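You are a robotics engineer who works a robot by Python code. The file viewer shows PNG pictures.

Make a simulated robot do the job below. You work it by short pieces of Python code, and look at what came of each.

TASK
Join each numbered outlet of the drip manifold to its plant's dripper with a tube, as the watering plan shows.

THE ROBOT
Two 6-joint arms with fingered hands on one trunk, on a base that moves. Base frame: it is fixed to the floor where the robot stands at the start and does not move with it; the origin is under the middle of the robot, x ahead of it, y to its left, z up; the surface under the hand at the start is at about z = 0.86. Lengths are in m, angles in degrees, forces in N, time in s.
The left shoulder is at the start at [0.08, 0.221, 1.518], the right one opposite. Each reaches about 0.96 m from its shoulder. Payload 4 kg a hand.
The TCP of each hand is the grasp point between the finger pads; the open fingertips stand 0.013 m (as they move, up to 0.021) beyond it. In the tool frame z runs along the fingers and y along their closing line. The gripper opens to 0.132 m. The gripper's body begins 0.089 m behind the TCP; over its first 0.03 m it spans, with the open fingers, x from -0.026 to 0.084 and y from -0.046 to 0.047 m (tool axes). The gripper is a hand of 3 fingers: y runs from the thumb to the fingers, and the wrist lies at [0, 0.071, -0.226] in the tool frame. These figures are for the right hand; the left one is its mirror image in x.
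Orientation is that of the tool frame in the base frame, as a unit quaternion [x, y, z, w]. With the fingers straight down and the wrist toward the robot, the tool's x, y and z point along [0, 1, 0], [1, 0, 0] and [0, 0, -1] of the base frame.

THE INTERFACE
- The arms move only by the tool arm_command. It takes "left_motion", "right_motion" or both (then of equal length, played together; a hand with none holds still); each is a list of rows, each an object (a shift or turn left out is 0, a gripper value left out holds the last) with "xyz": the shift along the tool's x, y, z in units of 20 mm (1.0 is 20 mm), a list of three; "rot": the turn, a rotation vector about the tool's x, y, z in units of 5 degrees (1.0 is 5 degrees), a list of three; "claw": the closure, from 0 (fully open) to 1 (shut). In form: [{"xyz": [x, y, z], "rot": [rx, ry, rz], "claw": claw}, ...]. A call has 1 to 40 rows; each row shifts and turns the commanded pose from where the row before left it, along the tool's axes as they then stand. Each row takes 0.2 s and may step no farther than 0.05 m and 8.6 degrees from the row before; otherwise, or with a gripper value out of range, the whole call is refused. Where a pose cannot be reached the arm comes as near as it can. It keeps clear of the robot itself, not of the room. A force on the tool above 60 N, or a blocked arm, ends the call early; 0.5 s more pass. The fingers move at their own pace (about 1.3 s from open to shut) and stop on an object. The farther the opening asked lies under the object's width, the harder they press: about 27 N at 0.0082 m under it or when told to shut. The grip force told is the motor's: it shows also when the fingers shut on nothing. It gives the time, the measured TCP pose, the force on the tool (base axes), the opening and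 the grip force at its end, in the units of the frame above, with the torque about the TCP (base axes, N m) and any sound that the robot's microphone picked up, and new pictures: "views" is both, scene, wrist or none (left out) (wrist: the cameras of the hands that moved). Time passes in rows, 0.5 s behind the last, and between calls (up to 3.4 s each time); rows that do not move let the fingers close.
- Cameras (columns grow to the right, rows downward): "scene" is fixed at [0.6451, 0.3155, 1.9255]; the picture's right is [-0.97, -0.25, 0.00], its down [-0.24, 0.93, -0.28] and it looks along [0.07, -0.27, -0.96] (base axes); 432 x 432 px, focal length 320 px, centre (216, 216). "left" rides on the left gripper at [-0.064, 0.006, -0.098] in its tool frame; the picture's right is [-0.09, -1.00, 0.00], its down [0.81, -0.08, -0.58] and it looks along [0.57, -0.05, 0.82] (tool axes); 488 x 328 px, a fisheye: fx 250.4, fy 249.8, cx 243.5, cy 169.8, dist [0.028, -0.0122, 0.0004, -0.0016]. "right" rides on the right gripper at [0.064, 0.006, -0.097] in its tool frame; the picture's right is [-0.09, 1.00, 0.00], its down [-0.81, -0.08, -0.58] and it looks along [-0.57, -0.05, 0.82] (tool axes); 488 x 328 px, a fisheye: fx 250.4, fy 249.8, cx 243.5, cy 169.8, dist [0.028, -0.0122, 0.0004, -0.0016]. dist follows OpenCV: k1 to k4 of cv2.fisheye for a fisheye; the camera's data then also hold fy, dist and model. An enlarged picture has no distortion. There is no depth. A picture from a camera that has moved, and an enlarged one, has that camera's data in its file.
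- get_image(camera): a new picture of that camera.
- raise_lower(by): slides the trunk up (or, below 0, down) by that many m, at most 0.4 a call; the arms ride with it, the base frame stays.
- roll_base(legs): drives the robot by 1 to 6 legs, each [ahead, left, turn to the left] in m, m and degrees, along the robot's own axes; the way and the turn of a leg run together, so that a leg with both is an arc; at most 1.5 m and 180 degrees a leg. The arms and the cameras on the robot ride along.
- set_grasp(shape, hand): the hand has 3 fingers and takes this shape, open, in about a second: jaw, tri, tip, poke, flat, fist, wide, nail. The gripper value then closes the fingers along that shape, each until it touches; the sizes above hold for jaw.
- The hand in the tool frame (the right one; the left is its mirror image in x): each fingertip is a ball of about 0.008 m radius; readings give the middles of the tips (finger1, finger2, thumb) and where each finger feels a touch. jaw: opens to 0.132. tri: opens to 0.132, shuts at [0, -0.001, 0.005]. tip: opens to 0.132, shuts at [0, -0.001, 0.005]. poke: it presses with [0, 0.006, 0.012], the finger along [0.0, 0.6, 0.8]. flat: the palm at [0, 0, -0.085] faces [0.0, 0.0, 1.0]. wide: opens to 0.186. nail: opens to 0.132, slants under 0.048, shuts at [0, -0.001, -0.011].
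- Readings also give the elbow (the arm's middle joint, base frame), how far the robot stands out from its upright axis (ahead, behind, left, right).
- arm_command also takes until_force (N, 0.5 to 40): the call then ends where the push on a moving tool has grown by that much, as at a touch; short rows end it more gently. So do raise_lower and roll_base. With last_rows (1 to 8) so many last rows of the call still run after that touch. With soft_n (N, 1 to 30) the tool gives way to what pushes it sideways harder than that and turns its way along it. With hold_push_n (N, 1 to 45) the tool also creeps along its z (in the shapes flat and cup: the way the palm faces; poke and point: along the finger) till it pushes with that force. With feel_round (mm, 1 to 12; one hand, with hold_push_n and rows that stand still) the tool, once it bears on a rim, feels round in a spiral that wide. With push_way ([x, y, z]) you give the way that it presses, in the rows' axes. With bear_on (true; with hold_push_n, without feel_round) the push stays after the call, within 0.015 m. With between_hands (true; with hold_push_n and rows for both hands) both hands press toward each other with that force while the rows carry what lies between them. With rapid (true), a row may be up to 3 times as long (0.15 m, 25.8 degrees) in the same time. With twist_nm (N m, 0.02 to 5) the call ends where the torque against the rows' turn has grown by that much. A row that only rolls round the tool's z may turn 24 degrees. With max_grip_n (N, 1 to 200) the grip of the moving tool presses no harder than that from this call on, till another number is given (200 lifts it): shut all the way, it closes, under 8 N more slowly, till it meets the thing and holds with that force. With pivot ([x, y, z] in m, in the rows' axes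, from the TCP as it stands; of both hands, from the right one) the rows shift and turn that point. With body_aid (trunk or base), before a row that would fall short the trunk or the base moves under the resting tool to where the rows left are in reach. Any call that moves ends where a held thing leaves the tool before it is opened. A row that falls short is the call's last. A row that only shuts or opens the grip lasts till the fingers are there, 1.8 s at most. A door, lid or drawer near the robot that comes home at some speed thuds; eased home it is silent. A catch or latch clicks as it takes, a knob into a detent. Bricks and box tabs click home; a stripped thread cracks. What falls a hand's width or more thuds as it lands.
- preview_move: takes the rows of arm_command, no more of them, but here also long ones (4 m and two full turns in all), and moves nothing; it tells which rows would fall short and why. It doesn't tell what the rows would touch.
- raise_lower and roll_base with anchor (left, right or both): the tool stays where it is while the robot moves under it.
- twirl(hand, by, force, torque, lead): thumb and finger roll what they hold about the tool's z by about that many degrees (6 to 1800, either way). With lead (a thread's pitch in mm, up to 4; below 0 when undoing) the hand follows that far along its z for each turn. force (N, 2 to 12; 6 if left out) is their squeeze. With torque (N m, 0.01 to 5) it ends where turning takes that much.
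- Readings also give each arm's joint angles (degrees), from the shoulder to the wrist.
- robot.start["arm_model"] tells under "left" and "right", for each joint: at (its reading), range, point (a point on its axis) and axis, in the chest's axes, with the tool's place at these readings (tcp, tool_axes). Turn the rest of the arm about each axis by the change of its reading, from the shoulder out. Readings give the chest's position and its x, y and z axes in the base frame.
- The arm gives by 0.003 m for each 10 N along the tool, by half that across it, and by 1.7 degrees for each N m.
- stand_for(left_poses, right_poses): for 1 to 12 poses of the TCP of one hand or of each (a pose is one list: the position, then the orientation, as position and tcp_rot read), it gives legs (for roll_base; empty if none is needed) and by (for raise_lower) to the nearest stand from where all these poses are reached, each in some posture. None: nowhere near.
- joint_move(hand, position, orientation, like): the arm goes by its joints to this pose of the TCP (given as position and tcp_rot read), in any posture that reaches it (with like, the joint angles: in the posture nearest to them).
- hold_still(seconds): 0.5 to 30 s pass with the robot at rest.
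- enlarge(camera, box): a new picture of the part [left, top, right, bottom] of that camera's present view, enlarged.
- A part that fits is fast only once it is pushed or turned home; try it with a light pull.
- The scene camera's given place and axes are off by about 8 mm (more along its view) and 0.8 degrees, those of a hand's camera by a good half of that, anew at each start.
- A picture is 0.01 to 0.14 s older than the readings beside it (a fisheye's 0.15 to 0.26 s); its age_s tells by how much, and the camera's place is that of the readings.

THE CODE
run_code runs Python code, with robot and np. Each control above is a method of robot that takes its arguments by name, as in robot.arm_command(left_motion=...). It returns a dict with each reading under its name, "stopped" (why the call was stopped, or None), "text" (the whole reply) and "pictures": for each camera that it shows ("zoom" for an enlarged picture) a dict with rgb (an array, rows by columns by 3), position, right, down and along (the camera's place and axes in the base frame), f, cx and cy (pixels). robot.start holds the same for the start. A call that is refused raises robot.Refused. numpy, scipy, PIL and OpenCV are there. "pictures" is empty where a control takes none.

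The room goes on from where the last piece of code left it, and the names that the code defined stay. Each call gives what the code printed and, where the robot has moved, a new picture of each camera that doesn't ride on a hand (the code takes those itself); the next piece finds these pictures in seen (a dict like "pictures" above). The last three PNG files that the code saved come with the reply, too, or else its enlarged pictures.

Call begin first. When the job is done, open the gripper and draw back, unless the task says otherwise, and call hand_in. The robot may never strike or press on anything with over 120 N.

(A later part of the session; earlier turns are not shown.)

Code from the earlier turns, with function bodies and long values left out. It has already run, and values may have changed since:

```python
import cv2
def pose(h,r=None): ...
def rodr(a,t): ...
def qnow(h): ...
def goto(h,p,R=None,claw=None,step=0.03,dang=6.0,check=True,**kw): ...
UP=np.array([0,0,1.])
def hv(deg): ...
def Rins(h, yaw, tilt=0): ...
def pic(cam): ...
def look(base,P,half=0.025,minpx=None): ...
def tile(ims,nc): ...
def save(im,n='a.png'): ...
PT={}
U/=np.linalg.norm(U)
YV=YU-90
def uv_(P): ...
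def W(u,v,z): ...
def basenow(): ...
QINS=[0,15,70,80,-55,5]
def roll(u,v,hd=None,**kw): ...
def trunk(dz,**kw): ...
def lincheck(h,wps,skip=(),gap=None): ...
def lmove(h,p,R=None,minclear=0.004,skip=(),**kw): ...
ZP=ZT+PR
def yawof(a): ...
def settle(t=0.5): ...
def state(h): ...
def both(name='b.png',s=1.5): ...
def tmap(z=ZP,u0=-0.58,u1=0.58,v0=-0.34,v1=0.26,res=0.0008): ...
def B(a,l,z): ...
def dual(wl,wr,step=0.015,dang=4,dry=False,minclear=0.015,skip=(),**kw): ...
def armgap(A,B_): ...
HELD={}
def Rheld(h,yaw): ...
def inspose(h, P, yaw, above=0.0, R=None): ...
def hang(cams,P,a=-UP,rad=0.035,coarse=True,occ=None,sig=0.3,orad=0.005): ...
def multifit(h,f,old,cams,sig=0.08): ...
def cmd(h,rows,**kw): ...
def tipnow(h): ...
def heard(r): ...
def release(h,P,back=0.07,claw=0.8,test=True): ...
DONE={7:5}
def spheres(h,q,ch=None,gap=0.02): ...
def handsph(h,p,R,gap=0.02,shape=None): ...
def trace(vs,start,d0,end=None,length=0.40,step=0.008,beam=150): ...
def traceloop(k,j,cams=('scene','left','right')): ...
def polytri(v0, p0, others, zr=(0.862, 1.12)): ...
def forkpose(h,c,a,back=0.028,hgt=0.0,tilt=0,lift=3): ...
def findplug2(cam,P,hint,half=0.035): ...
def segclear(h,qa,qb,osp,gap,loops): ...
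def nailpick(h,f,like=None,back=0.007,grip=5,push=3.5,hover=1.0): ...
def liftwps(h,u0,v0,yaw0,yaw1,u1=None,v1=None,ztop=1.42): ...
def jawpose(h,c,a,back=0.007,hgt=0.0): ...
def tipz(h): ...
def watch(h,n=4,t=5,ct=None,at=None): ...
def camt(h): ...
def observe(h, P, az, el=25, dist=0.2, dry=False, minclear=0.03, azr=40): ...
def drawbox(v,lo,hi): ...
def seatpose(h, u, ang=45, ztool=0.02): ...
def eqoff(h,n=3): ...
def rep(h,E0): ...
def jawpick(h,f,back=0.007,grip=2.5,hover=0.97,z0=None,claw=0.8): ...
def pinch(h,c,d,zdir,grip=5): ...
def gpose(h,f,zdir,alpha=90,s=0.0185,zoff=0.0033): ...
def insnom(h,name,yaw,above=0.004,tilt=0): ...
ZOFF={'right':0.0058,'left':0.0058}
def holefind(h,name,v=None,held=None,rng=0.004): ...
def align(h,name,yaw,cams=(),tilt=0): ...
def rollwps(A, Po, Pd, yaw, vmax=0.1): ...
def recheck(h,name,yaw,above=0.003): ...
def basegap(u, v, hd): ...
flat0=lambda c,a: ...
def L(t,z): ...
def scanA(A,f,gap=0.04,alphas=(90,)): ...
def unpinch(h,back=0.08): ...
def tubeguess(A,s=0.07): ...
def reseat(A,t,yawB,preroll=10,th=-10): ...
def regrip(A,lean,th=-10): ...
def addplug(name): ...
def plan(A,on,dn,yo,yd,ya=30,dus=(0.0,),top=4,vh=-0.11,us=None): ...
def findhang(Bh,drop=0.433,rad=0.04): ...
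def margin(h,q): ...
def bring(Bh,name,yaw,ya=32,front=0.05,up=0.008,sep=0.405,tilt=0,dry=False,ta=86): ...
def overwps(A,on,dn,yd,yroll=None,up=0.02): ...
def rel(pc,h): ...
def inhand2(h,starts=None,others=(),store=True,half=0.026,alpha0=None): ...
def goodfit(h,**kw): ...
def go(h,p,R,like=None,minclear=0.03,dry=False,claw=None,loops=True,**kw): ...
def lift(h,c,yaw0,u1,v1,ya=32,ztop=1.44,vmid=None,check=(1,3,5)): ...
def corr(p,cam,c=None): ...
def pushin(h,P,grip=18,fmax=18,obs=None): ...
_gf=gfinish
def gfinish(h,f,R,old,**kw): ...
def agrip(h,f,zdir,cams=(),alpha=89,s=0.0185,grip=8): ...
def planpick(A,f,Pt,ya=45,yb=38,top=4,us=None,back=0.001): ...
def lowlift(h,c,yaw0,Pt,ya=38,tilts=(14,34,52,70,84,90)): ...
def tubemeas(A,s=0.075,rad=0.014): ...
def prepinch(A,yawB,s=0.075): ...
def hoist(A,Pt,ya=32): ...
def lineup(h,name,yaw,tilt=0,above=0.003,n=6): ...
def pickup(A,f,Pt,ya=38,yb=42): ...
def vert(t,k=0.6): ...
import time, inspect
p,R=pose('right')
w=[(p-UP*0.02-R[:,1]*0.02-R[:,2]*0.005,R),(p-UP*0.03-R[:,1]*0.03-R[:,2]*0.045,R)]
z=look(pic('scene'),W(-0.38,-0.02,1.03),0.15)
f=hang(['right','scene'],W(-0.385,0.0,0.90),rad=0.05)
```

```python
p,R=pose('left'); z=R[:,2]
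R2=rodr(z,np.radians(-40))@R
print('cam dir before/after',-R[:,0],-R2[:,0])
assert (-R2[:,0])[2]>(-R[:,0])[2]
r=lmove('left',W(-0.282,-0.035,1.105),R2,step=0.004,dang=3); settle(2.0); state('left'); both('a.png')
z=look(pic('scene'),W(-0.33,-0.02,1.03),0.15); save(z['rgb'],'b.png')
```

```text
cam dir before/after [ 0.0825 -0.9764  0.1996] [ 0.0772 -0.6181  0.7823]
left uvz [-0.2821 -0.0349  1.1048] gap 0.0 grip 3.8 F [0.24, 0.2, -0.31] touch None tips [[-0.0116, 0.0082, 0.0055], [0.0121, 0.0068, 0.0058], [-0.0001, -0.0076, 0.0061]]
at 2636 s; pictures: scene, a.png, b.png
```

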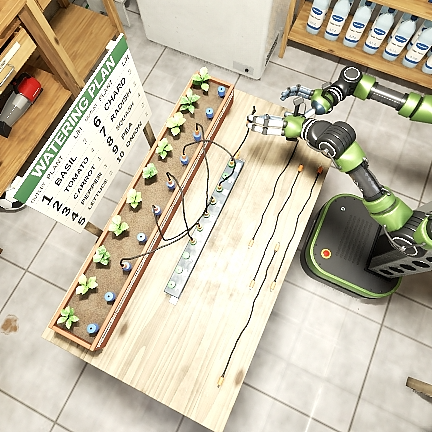

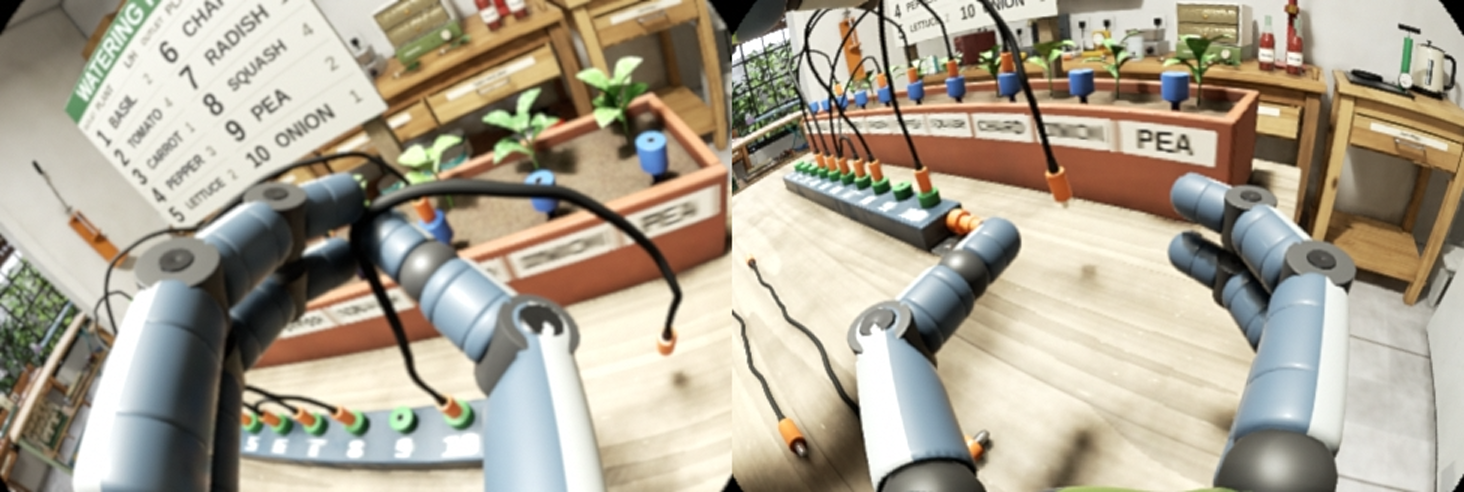

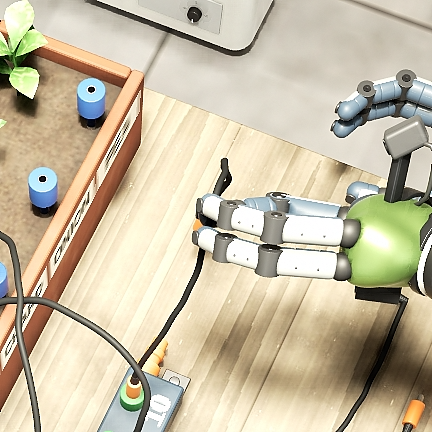

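```python
settle(2); f=hang(['right','left'],W(-0.385,0.0,0.925),rad=0.04); save(tile([cv2.resize(i,(488,488)) for i in f['ims']],2),'b.png')
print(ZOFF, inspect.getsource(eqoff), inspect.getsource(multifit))
pa,R=gpose('right',f,hv(YV+30),89,0.0185,ZOFF['right'])
print(uv_(pa), lincheck('right',[(pa-R[:,2]*0.055+R[:,1]*0.03,R),(pa,R)]))
```

```text
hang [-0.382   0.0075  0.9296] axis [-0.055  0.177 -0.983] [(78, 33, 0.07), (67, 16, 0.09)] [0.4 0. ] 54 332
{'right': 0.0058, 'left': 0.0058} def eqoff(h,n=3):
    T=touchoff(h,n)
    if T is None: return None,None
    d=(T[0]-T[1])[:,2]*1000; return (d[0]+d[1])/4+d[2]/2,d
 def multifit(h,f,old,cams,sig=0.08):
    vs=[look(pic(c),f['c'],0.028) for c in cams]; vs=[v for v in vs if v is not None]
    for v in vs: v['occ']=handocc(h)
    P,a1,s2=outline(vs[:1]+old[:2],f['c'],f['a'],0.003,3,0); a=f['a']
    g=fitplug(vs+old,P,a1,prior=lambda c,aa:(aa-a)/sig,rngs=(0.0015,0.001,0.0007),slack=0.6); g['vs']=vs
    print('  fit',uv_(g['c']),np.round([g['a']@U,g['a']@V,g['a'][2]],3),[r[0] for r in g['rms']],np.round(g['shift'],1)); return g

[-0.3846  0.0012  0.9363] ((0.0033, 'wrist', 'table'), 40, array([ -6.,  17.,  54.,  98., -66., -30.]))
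at 2638 s; pictures: scene, b.png
```

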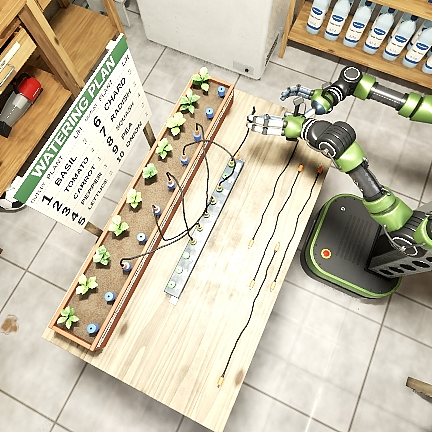

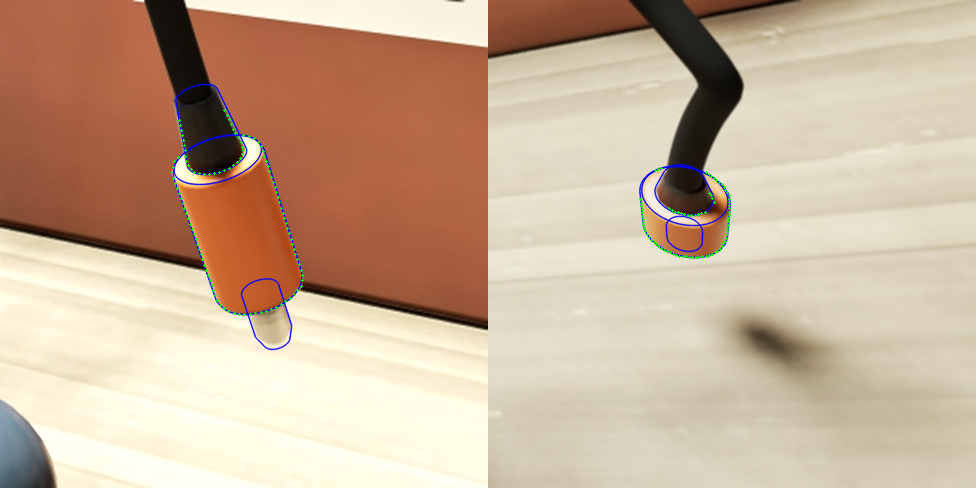

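```python
p,R=pose('left'); z=R[:,2]
R2=rodr(z,np.radians(-18))@R
r=lmove('left',W(-0.272,-0.035,1.118),R2,step=0.003,dang=2); settle(3.0); state('left'); both('a.png')
f=hang(['right','left'],W(-0.37,0.005,0.95),rad=0.035); save(tile([cv2.resize(i,(488,488)) for i in f['ims']],2),'b.png')
for yw in (30,40,50):
    pa,R=gpose('right',f,hv(YV+yw),89,0.0185,ZOFF['right'])
    print(uv_(pa), lincheck('right',[(pa-R[:,2]*0.055+R[:,1]*0.03,R),(pa,R)]), armgap(handsph('right',pa,R,0.05),spheres('left',qnow('left'),gap=0.0)))
```

```text
left uvz [-0.2713 -0.0331  1.1152] gap 0.0 grip 3.4 F [2.03, 2.01, -10.32] touch None tips [[-0.0119, 0.0072, 0.006], [0.0115, 0.0076, 0.0073], [-0.0001, -0.0076, 0.0061]]
hang [-0.3736  0.0121  0.9491] axis [-0.066  0.184 -0.981] [(63, 33, 0.13), (46, 16, 0.09)] [ 0.8 -0.5] 42 265
[-0.3761  0.0058  0.9557] ((0.0231, 'wrist', 'table'), 41, array([ -7.,  17.,  59.,  96., -64., -26.])) (0.101, 'cam', 'palm')
[-0.3769  0.0063  0.9559] ((0.033, 'wrist', 'table'), 32, array([ -3.,  22.,  52.,  91., -76., -26.])) (0.114, 'cam', 'palm')
[-0.3776  0.007   0.9561] ((0.0453, 'palm', 'table'), 21, array([ -1.,  30.,  41.,  86., -87., -29.])) (0.127, 'cam', 'palm')
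at 2644 s; pictures: scene, a.png, b.png
```

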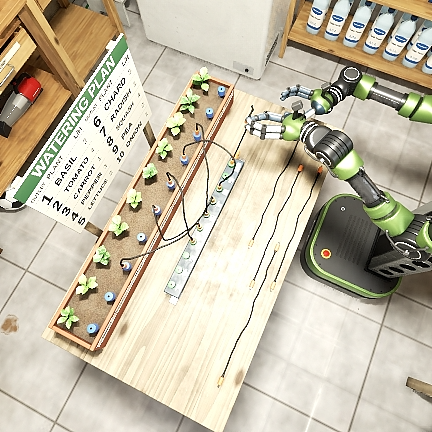

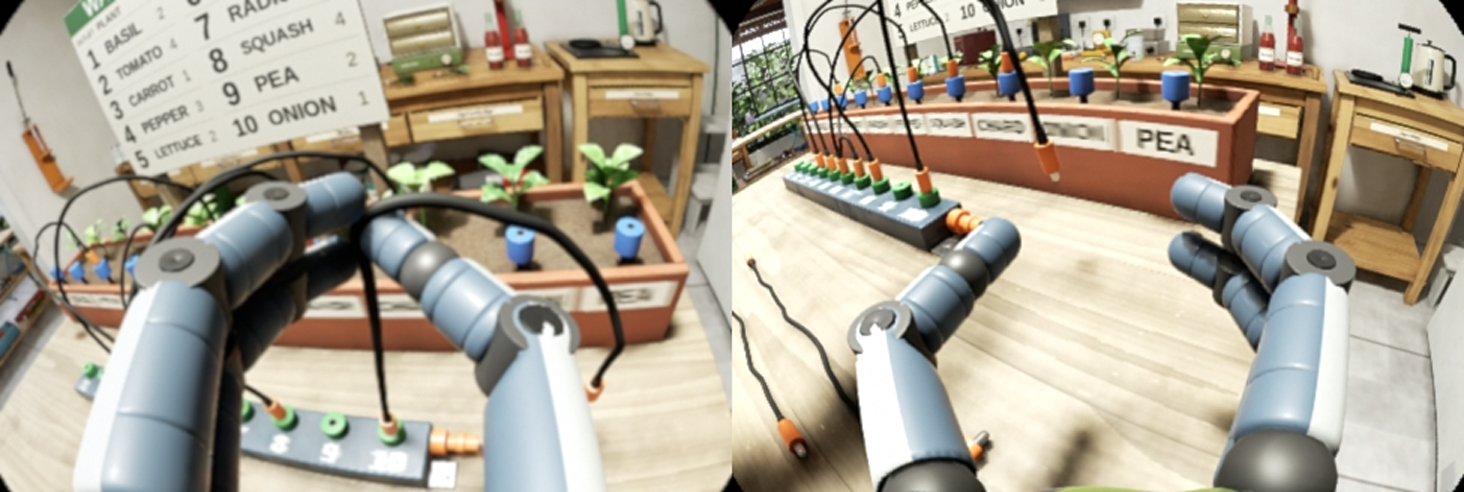

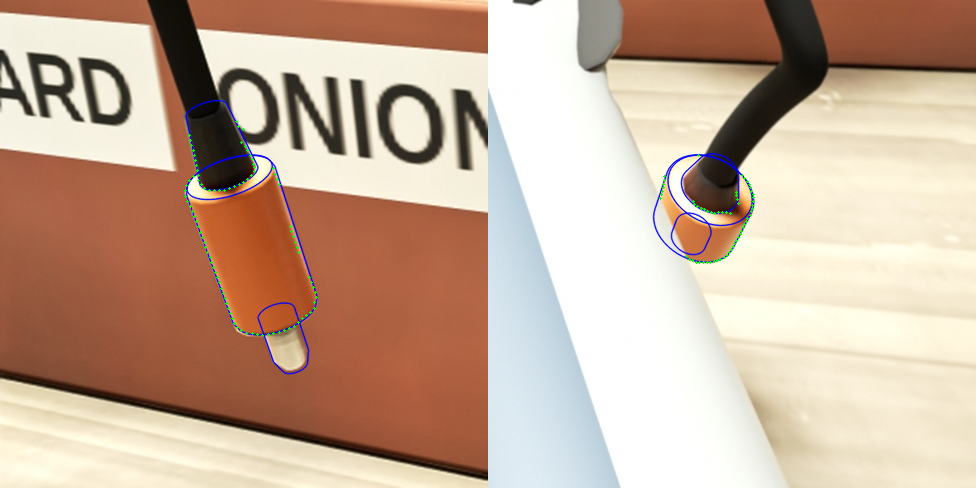

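```python
p,R=pose('left')
r=goto('left',W(-0.269,-0.031,1.109),R,step=0.003,dang=2); settle(3.0); state('left')
f=hang(['right','left'],W(-0.372,0.013,0.943),rad=0.025)
z=look(pic('right'),PT['o10']+UP*0.01,0.04); z2=look(pic('left'),PT['o10']+UP*0.01,0.04)
save(tile([cv2.resize(i,(488,488)) for i in f['ims']+[z['rgb'],z2['rgb']]],2),'b.png')
for yw in (30,40):
    pa,R=gpose('right',f,hv(YV+yw),89,0.0185,ZOFF['right'])
    print(uv_(pa), lincheck('right',[(pa-R[:,2]*0.055+R[:,1]*0.03,R),(pa,R)]), armgap(handsph('right',pa,R,0.05),spheres('left',qnow('left'),gap=0.0)))
```

```text
left uvz [-0.2703 -0.0334  1.1104] gap 0.0 grip 3.3 F [0.15, 0.23, -1.16] touch None tips [[-0.0119, 0.0072, 0.006], [0.0118, 0.0077, 0.0061], [-0.0001, -0.0076, 0.0061]]
hang [-0.3708  0.0124  0.9434] axis [-0.06  0.19 -0.98] [(67, 34, 0.07), (35, 16, 0.01)] [-0.3  1.5] 36 241
[-0.3733  0.0061  0.95  ] ((0.0152, 'wrist', 'table'), 40, array([ -7.,  18.,  56.,  98., -64., -28.])) (0.102, 'cam', 'palm')
[-0.3742  0.0066  0.9501] ((0.025, 'wrist', 'table'), 32, array([ -4.,  23.,  49.,  92., -76., -28.])) (0.115, 'cam', 'palm')
at 2648 s; pictures: scene, b.png
```

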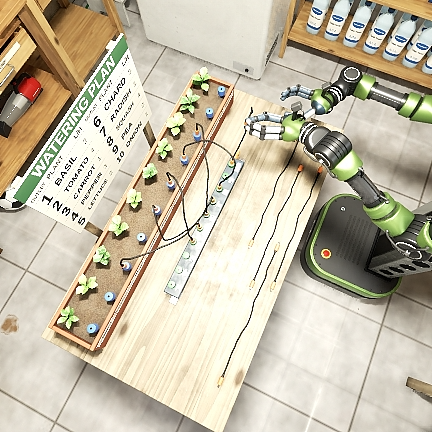

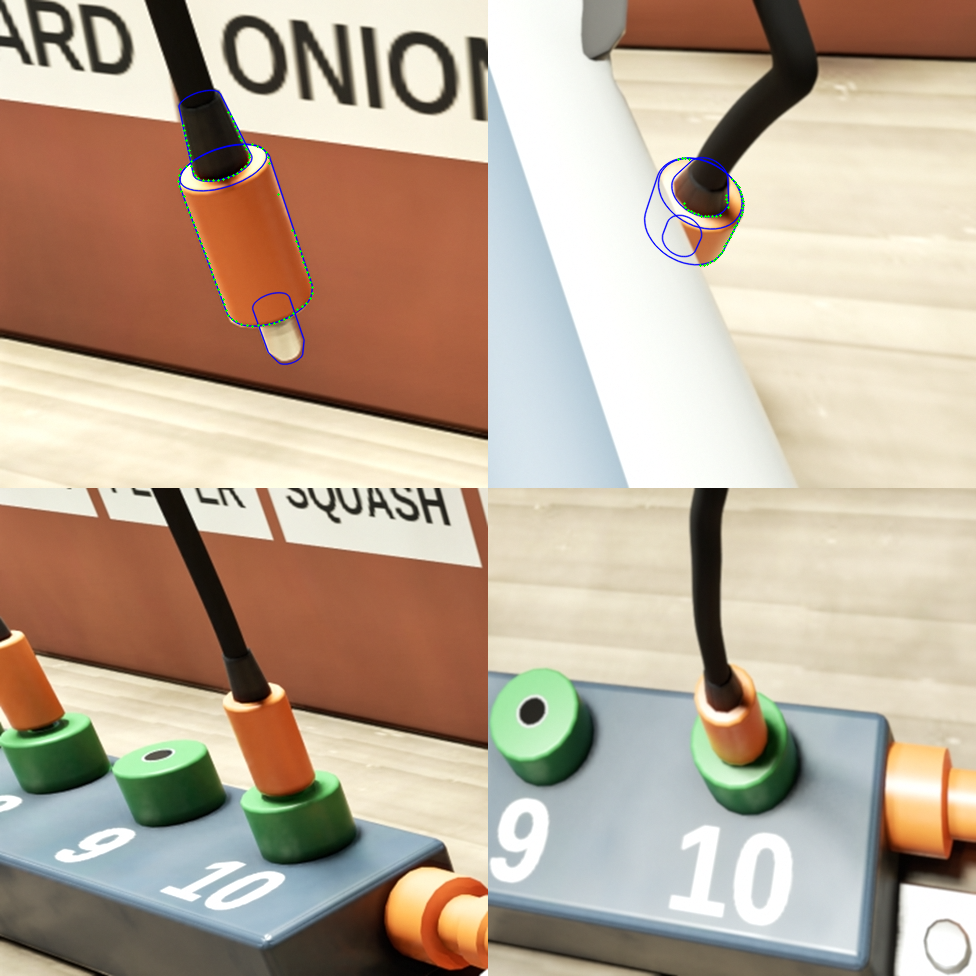

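```python
src=inspect.getsource(_gf).replace('def gfinish(','def _gf(').replace('if -1.4<off<1.1: break','if OFFR[0]<off<OFFR[1] or (k>=2 and -1.3<off<1.2): break')
OFFR=(-0.8,1.0); exec(src); _gf_src=src
h='right'; zdir=hv(YV+35); s_=0.0185
pa,R=gpose(h,f,zdir,88.5,s_,ZOFF[h])
lmove(h,pa-R[:,2]*0.055+R[:,1]*0.03+UP*0.01,R,claw=0.6,step=0.012); settle(1.0); f=multifit(h,f,[],[h,'left'])
pa,R=gpose(h,f,zdir,88.5,s_,ZOFF[h]); lmove(h,pa-R[:,2]*0.045,R,claw=0.68,max_grip_n=200); settle(0.7)
f=multifit(h,f,[],[h,'left']); save(tile([cv2.resize(i,(488,488)) for i in f['ims']],2),'b.png'); state('left')
```

```text
fit [-0.3693  0.0109  0.9419] [-0.05   0.183 -0.982] [71, 33] [0.  0.1]
  fit [-0.3688  0.0109  0.9431] [-0.052  0.189 -0.981] [67, 33] [0.1 0.9]
left uvz [-0.2702 -0.0334  1.1104] gap 0.0 grip 3.5 F [0.15, 0.26, -0.89] touch None tips [[-0.0119, 0.0072, 0.006], [0.0118, 0.0077, 0.0061], [-0.0001, -0.0076, 0.0061]]
at 2652 s; pictures: scene, b.png
```

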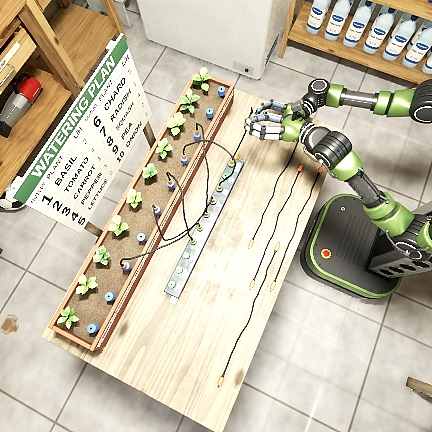

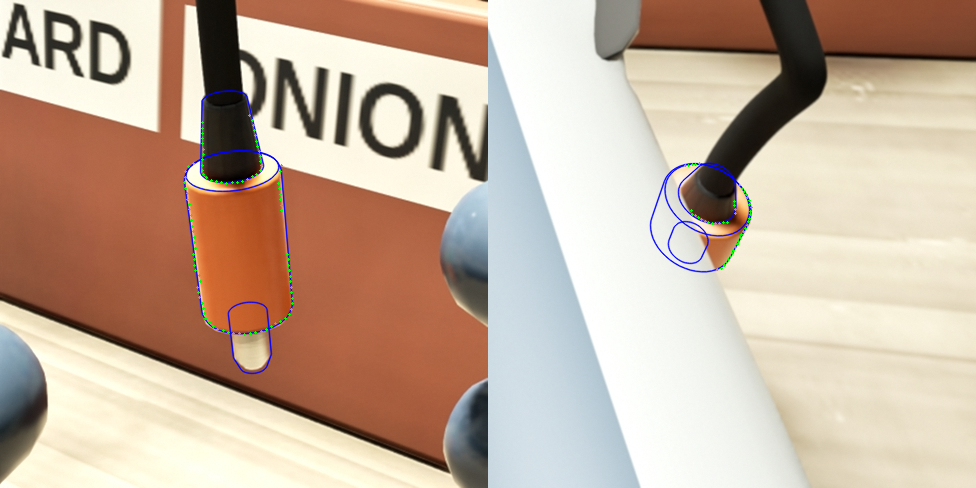

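```python
pa,R=gpose(h,f,zdir,88.5,s_,ZOFF[h])
g=gfinish(h,f,R,[],s=s_,grip=8,zoff=ZOFF[h]); print(HELD[h], eqoff(h))
```

```text
fit [-0.3678  0.0122  0.9417] [-0.072  0.169 -0.983] [69] []
  left to go (tool mm) [-2.4 -0.   2. ]
  fit [-0.3663  0.012   0.9406] [-0.075  0.162 -0.984] [68] []
  left to go (tool mm) [-1.2 -0.  -0.1]
  fit [-0.3677  0.0112  0.9405] [-0.072  0.164 -0.984] [68] []
  left to go (tool mm) [-0.2  0.8 -0.2]
  touch z-offsets [-0.1  0.1  0.6] mean 0.3
right uvz [-0.3701  0.0052  0.9472] gap 0.0048 grip 8.2 F [0.07, 0.47, 0.31] touch [[0.0112, 0.0043, 0.0039], [-0.0108, 0.0063, 0.0051], [0.0007, -0.0057, 0.003]] tips [[0.0115, 0.0106, 0.0051], [-0.0118, 0.011, 0.0058], [0.0004, -0.0121, 0.004]]
right c [-7.8  0.   5.3] a [-0.999 -0.05  -0.012] alpha 90.7 tip [-28.9  -1.    5.1] [(30, 21, 0.04)] []
(array([-0.0078,  0.    ,  0.0053]), array([-0.9987, -0.0504, -0.0122])) (np.float64(-0.4416666666666666), array([-0.8   , -0.6333, -0.1667]))
at 2667 s; pictures: scene, a.png
```

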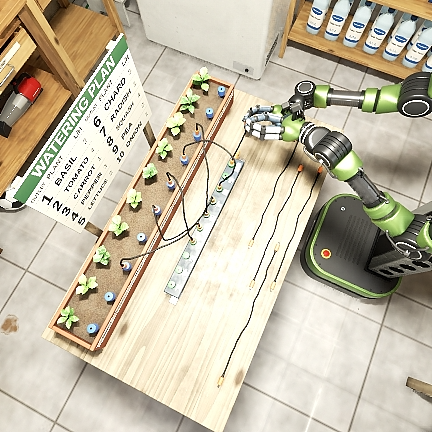

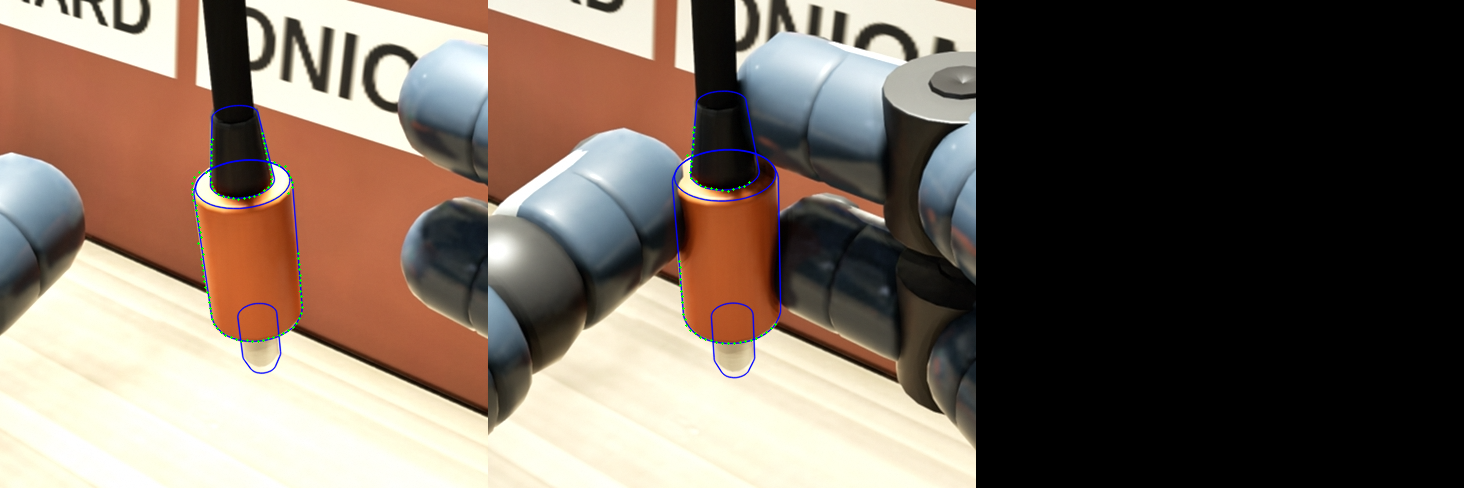

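```python
pr,Rr=pose('right'); pl,Rl=pose('left')
pt,Rt=inspose('right',PT['d9'],30,0.014,Rheld('right',30))
print(uv_(pt))
wr=[(W(-0.372,0.0,1.035),Rt),(pt-Rt[:,2]*0.04,Rt),(pt,Rt)]
Rl2=rodr(Rl[:,2],np.radians(8))@Rl
wl=[(W(-0.262,-0.025,1.108),Rl),(W(-0.258,-0.005,1.108),Rl2),(W(-0.256,0.01,1.106),Rl2)]
dual(wl,wr,step=0.008,dry=True)
```

```text
[-0.3315  0.1252  1.0337]
clear (0.0203, 'tip', 'd9', 'right') hands (0.054, 'thumb', 'palm') margin 32 rows 28 [-13.   6. 109.  13. -45.  56.] [-10.  38.  41.  95. -60. -15.]
at 2667 s; pictures: none, as the robot has not moved
```

```python
dual(wl,wr,step=0.008); settle(1); state('left'); state('right'); both('a.png')
z=look(pic('scene'),W(-0.30,0.05,1.05),0.15); save(z['rgb'],'b.png')
```

```text
clear (0.0203, 'tip', 'd9', 'right') hands (0.054, 'thumb', 'palm') margin 32 rows 28 [-13.   6. 109.  13. -45.  56.] [-10.  38.  41.  95. -60. -15.]
left uvz [-0.2563  0.0111  1.1063] gap 0.0 grip 3.2 F [0.24, 0.07, 0.43] touch None tips [[-0.0124, 0.0085, 0.0059], [0.0128, 0.0077, 0.0062], [-0.0001, -0.0076, 0.0061]]
right uvz [-0.3328  0.1274  1.032 ] gap 0.0048 grip 8.1 F [0.18, 0.08, -0.12] touch [[0.0107, 0.004, 0.0046], [-0.0103, 0.0065, 0.0053], [0.0, -0.0056, 0.0039]] tips [[0.0115, 0.0106, 0.0051], [-0.0118, 0.011, 0.0058], [0.0004, -0.0121, 0.004]]
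at 2674 s; pictures: scene, a.png, b.png
```

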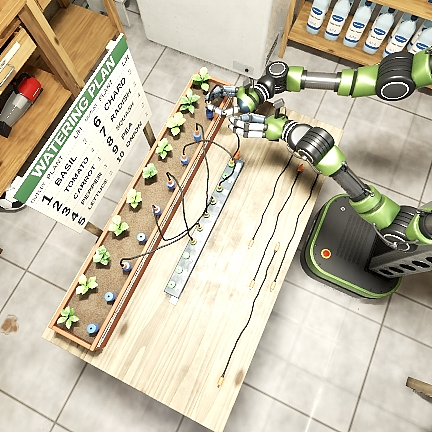

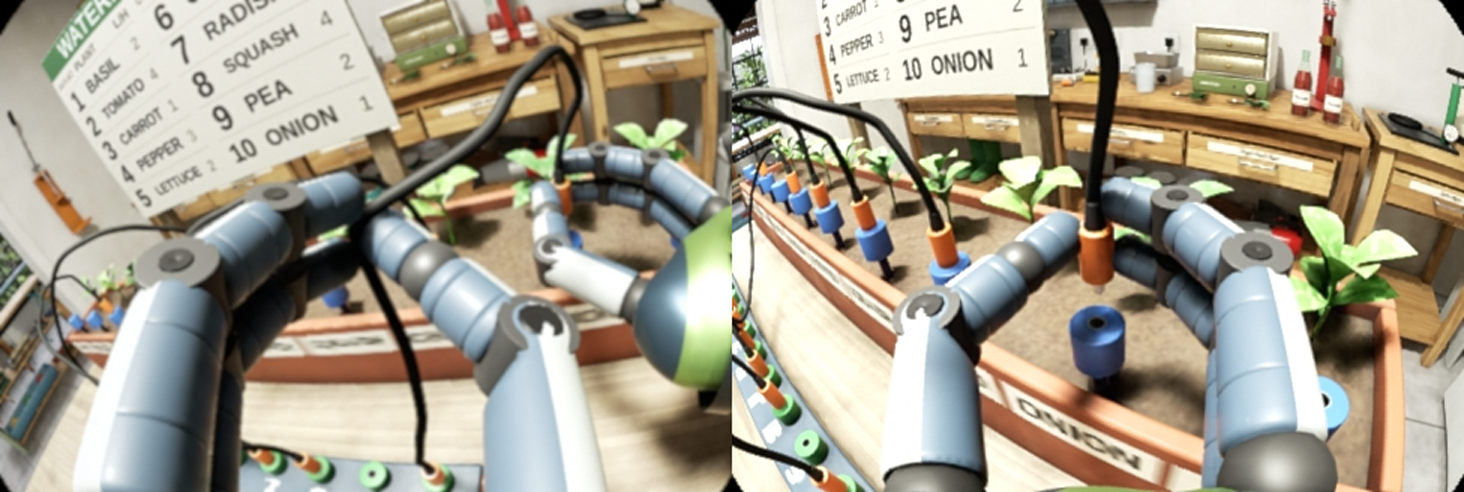

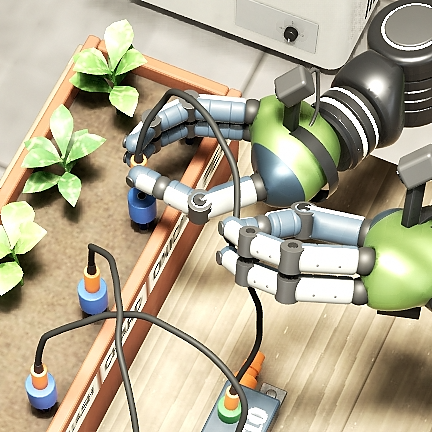

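```python
P=lineup('right','d9',30); print(eqoff('right'), qnow('right'))
```

```text
right c [-8.  -0.   5.5] a [-0.998 -0.058  0.001] alpha 89.9 tip [-29.   -1.3   5.5] [(32, 21, 0.06)] []
  hole d9 [-1.4 -1.4] 0.99
  tip over hole [ 3.6  0.2 12.1] lean 0.8
right c [-8.1 -0.   5.6] a [-0.998 -0.059 -0.006] alpha 90.3 tip [-29.1  -1.2   5.5] [(28, 17, 0.05)] []
  hole d9 [-1.2 -0.2] 0.99
  tip over hole [ 1.1 -0.4  3.3] lean 0.5
right c [-8.1  0.   5.6] a [-0.998 -0.059 -0.006] alpha 90.3 tip [-29.2  -1.2   5.4] [(30, 18, 0.01)] []
  hole d9 [0.3 0.1] 0.98
  tip over hole [-1.1 -0.5  3.7] lean 0.4
right c [-8.1 -0.   5.6] a [-0.998 -0.059 -0.006] alpha 90.4 tip [-29.2  -1.2   5.5] [(30, 18, 0.0)] []
  hole d9 [0.3 0.1] 0.98
  tip over hole [-1.1 -0.5  3.7] lean 0.5
(np.float64(-0.475), array([-1.3667, -0.8667,  0.1667])) [-10.   36.9  42.   93.9 -60.2 -14.3]
at 2679 s; pictures: scene, a.png
```

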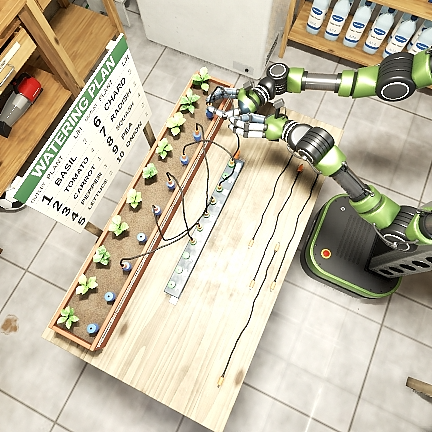

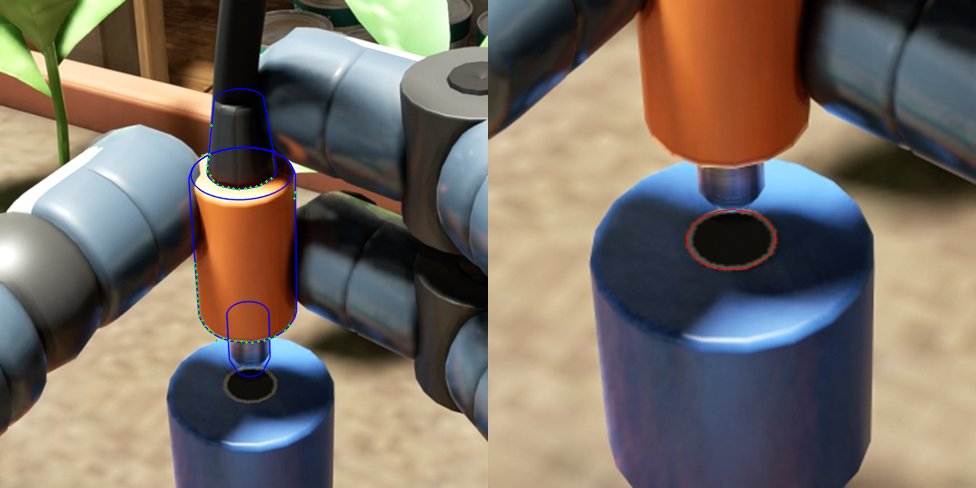

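```python
p,R=pose('right'); goto('right',p+np.array([0.0009,0.0004,0]),R,check=False); settle(0.7)
print(np.round((tipnow('right')-P)*1000,1))
ok=pushin('right',P,obs='left'); print(eqoff('right'))
```

```text
[1.1 1.1 4.2]
heard: snap
2.2:-0.2 -0.0:0.3 -2.9:-0.4 -1.6:-0.1 -4.2:1.7 -5.0:3.0 -5.8:4.6 -6.2:5.0 -6.2:7.0 -7.6:8.6 -8.2:9.7 -8.4:11.5 -11.2:8.4 [-1.  -0.2  8.4]
SNAP
(np.float64(-0.9500000000000002), array([-0.8333, -1.1667, -0.9   ]))
at 2697 s; pictures: scene, b.png
```

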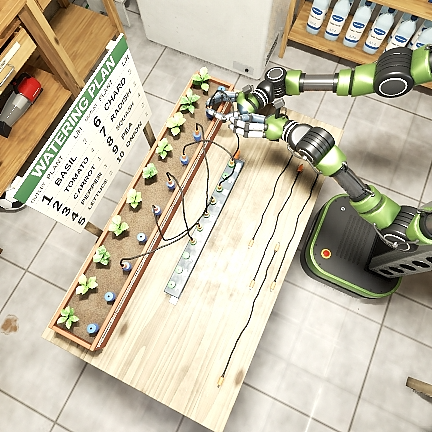

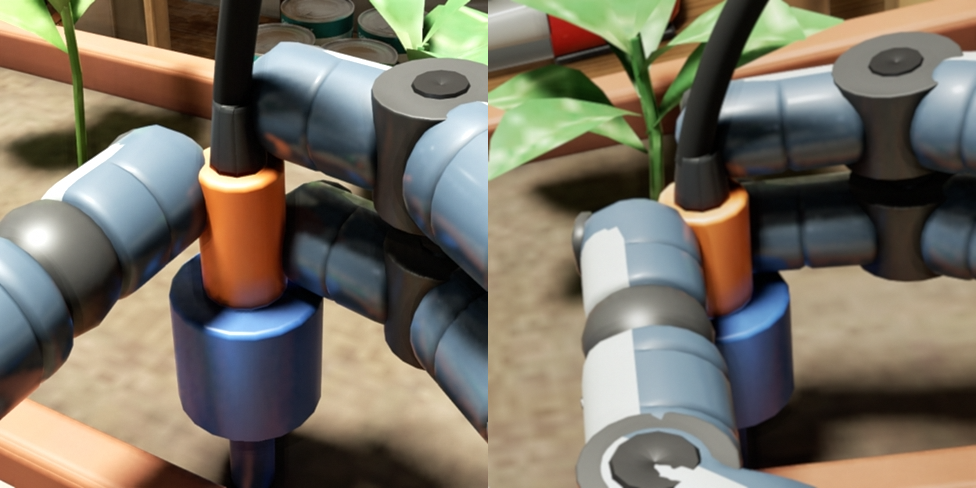

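```python
cmd('left',[{'claw':0.8},{},{}],max_grip_n=200); settle(0.5)
p,R=pose('left'); dual([(p-R[:,2]*0.04,R),(p-R[:,2]*0.10,R)],[None,None],step=0.008); settle(0.7)
release('right',P,back=0.07,claw=0.8); DONE[10]=9; addplug('d9')
both('a.png'); z=look(pic('scene'),W(-0.30,0.05,1.05),0.15); save(z['rgb'],'b.png')
```

```text
clear (-0.0045, 'tip', 'd9', 'right') hands (0.064, 'thumb', 'palm') margin 24 rows 14 [-20.  -6. 123.   2. -47.  66.] [-10.  42.  29.  99. -61. -23.]
Traceback (most recent call last):
  File "code265", line 2, in <module>
    p,R=pose('left'); dual([(p-R[:,2]*0.04,R),(p-R[:,2]*0.10,R)],[None,None],step=0.008); settle(0.7)
                      ~~~~^^^^^^^^^^^^^^^^^^^^^^^^^^^^^^^^^^^^^^^^^^^^^^^^^^^^^^^^^^^^^^
  File "code50", line 19, in dual
    if cl[0]<minclear or hh[0]<minclear: raise Exception('too close')
                                         ^^^^^^^^^^^^^^^^^^^^^^^^^^^^
Exception: too close
at 2700 s; pictures: scene
```

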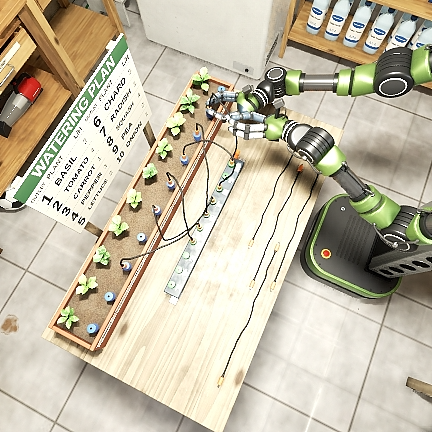

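```python
settle(0.6); release('right',P,back=0.07,claw=0.8); DONE[10]=9; addplug('d9')
p,R=pose('left'); lmove('left',p-R[:,2]*0.09,R,step=0.008); settle(1.0)
both('a.png'); z=look(pic('scene'),W(-0.30,0.05,1.05),0.15); save(z['rgb'],'b.png')
```

```text
[  0.6   1.2 -11.2] [-0.04  0.46  5.55] 17.9
   [  0.3   0.9 -11. ] [0.25 0.37 2.77] 18.2
   [  1.2  -0.  -11.3] [-0.93  0.39 -2.53] 18.1
pull -2.53 moved -0.0
right uvz [-0.3658  0.065   1.0093] gap 0.0274 grip 0.1 F [-0.7, -0.2, -0.1] touch None tips [[0.0116, 0.0203, 0.0047], [-0.012, 0.0215, 0.0048], [0.0003, -0.0231, 0.0039]]
at 2714 s; pictures: scene, a.png, b.png
```

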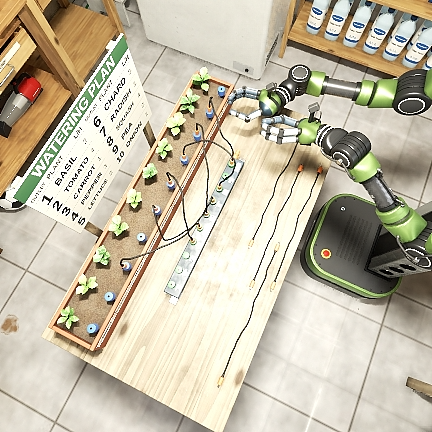

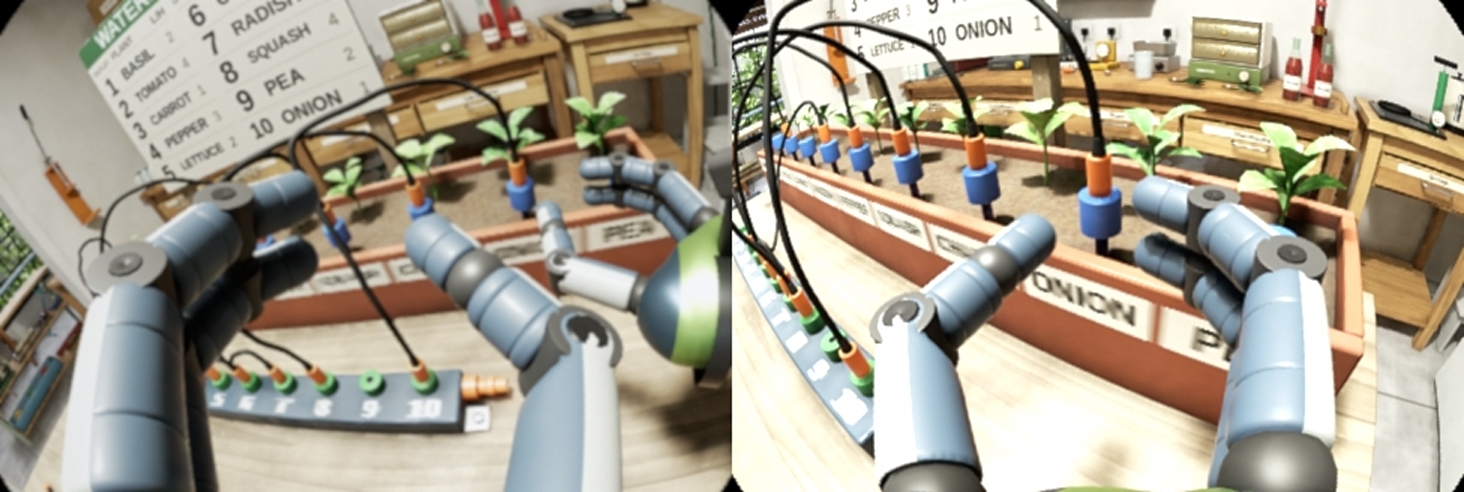

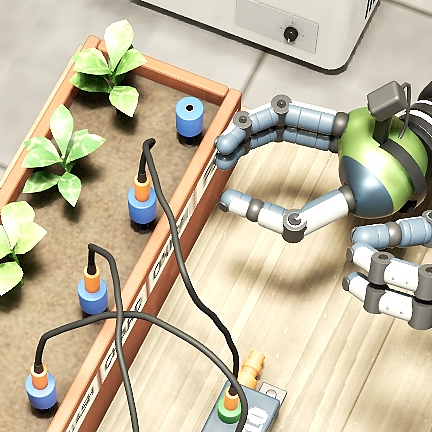

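```python
p,R=pose('right'); lmove('right',W(-0.47,-0.04,1.10),R,step=0.02)
p,R=pose('left'); lmove('left',W(-0.24,-0.12,1.20),R,step=0.02)
print(qnow('left'),qnow('right'))
```

```text
[-14.9  -6.5 140.3   7.9 -64.   62.5] [  5.1   5.5 101.8  83.3 -76.5  15.7]
at 2719 s; pictures: scene
```

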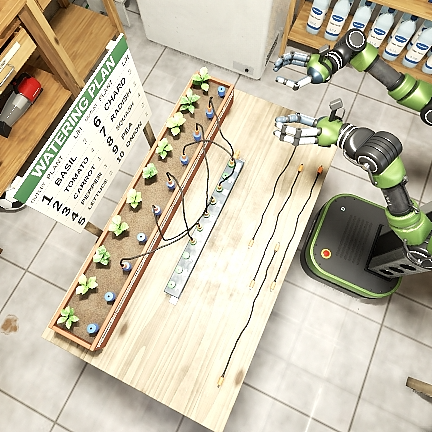

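```python
A='right'; Bh='left'; s=1
f=findplug2('scene',W(-0.006,-0.173,ZP),U); print(uv_(f['c']),yawof(f['a'])-YV,f['rms']); save(f['ims'][0],'b.png')
u0,v0,_=uv_(f['c']); Pt=W(u0-s*0.06,v0-0.01,1.13)
out=planpick(A,f,Pt,38,42)
save(tmap(),'map.png')
```

```text
plug [-0.006  -0.1718  0.8655] 89.4 [(82, 13, 0.0)]
[-0.006  -0.1718  0.8655] 89.39340863859648 [(82, 13, 0.0)]
(24.4, -0.056, -0.78, -0.02, [[-31, 26, 57, -26, -50, -138, 0.185], [-31, 24, 76, -21, -66, -146, 0.286], [-23, -9, 105, -80, -26, -10, 0.216], [-4, 4, 80, 91, -78, -6, 0.136], [4, -5, 90, 90, -86, -5, 0.14]])
(23.7, -0.056, -0.81, -0.02, [[-29, 32, 47, -26, -46, -138, 0.185], [-29, 29, 69, -21, -63, -147, 0.286], [-21, -5, 101, -79, -24, -11, 0.216], [-4, 9, 74, 91, -78, -7, 0.136], [4, -1, 86, 90, -86, -5, 0.14]])
(22.3, -0.056, -0.78, -0.08, [[-31, 24, 70, -23, -60, -143, 0.186], [-31, 26, 84, -20, -75, -150, 0.251], [-23, -8, 114, -62, -29, -31, 0.217], [-4, 3, 92, 89, -78, 5, 0.136], [4, -6, 102, 90, -86, 5, 0.14]])
(22.3, -0.106, -0.84, -0.14, [[-32, 39, 55, -23, -61, -142, 0.186], [-32, 41, 68, -21, -75, -148, 0.252], [-26, 6, 110, -53, -36, -42, 0.218], [3, 12, 90, 89, -85, 12, 0.136], [11, 4, 100, 91, -93, 14, 0.14]])
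at 2719 s; pictures: b.png, map.png
```

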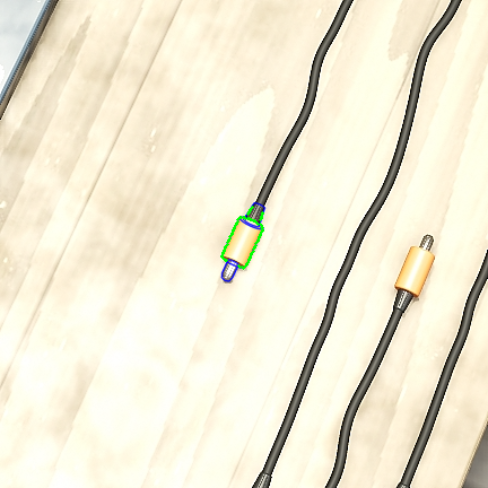

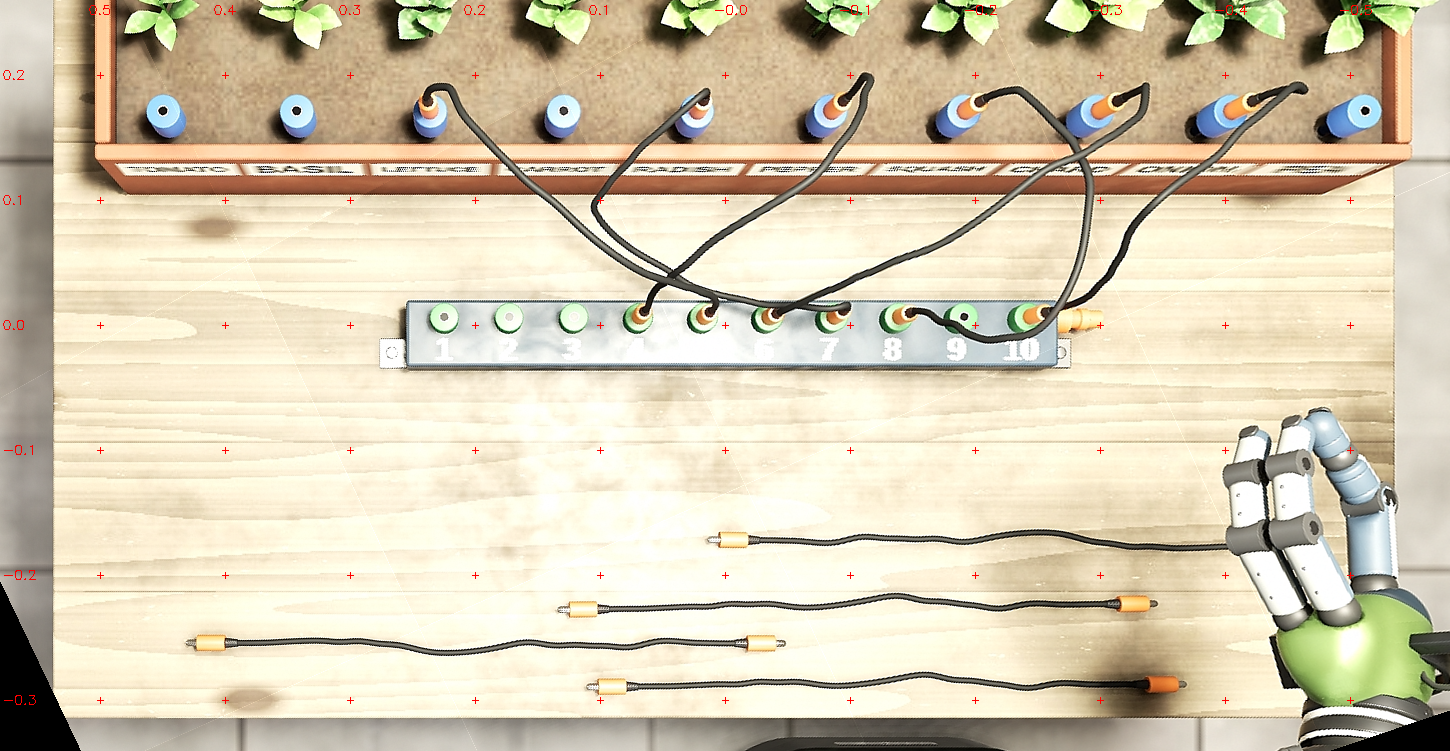

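```python
trunk(-0.03); roll(-0.388,-0.80); roll(-0.056,-0.795)
print(uv_(pose('left')[0]),uv_(pose('right')[0]))
go('left',B(0.56,0.25,1.15),Rins('left',YV-30,0),like=QINS,claw=0.6)
```

```text
base [-0.385 -0.802 -0.033 -9.8  ]
base [ -0.055  -0.793  -0.032 -10.5  ]
[ 0.0859 -0.2178  1.2778] [-0.1445 -0.1413  1.1777]
left [-15  -6 140   8 -64  63] -> [  32    0  102   93 -102   13] 0 vias, clear>= 0.03 range [ 0.09 -0.23  1.12] [ 0.19 -0.19  1.26]
at 2731 s; pictures: scene
```

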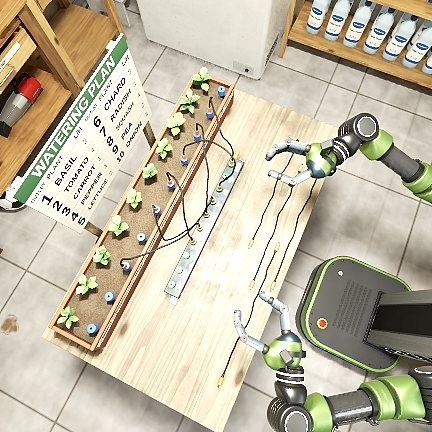

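```python
t=pickup(A,f,Pt); save(tile(t['ims'],len(t['ims'])),'b.png')
```

```text
right [  5   6 102  83 -77  16] -> [ -30   27   74  -21  -66 -147] 0 vias, clear>= 0.03 range [-0.14 -0.18  0.97] [ 0.04 -0.12  1.18]
plug [-0.0057 -0.1723  0.8656] 89.1 [(78, 24, 0.01)]
tips [10.   9.9 10.8] [0.16, -0.35, 1.54]
offset 1.5499999999999996 [0.8    1.1333 2.1333]
right c [-1.5 -0.4  8.6] a [-0.999 -0.043 -0.02 ] alpha 91.2 tip [-22.6  -1.3   8.2] [(41, 23, 0.05)] []
((0.0215, 'tip', 'table'), 23, array([-29.,  -3., 107., -63., -35., -33.]))
1 2.3 [0.75 1.45 3.45]
3 2.0 [0.6  1.65 2.85]
5 2.2 [0.75 1.85 3.15]
(np.float64(2.2124999999999995), array([1.  , 1.05, 3.4 ]))
left [  32   -1  103   93 -102   13] -> [  4  -3  90  90 -86  -3] 0 vias, clear>= 0.03 range [-0.01 -0.23  1.05] [ 0.16 -0.22  1.14]
follow err left [0.0051 0.0492]
tube [-0.0566 -0.1699  1.0753] [ 0.13  0.02 -0.99] 0.9
[-0.0539 -0.1694  1.0555]
at 2771 s; pictures: scene, a.png, b.png
```

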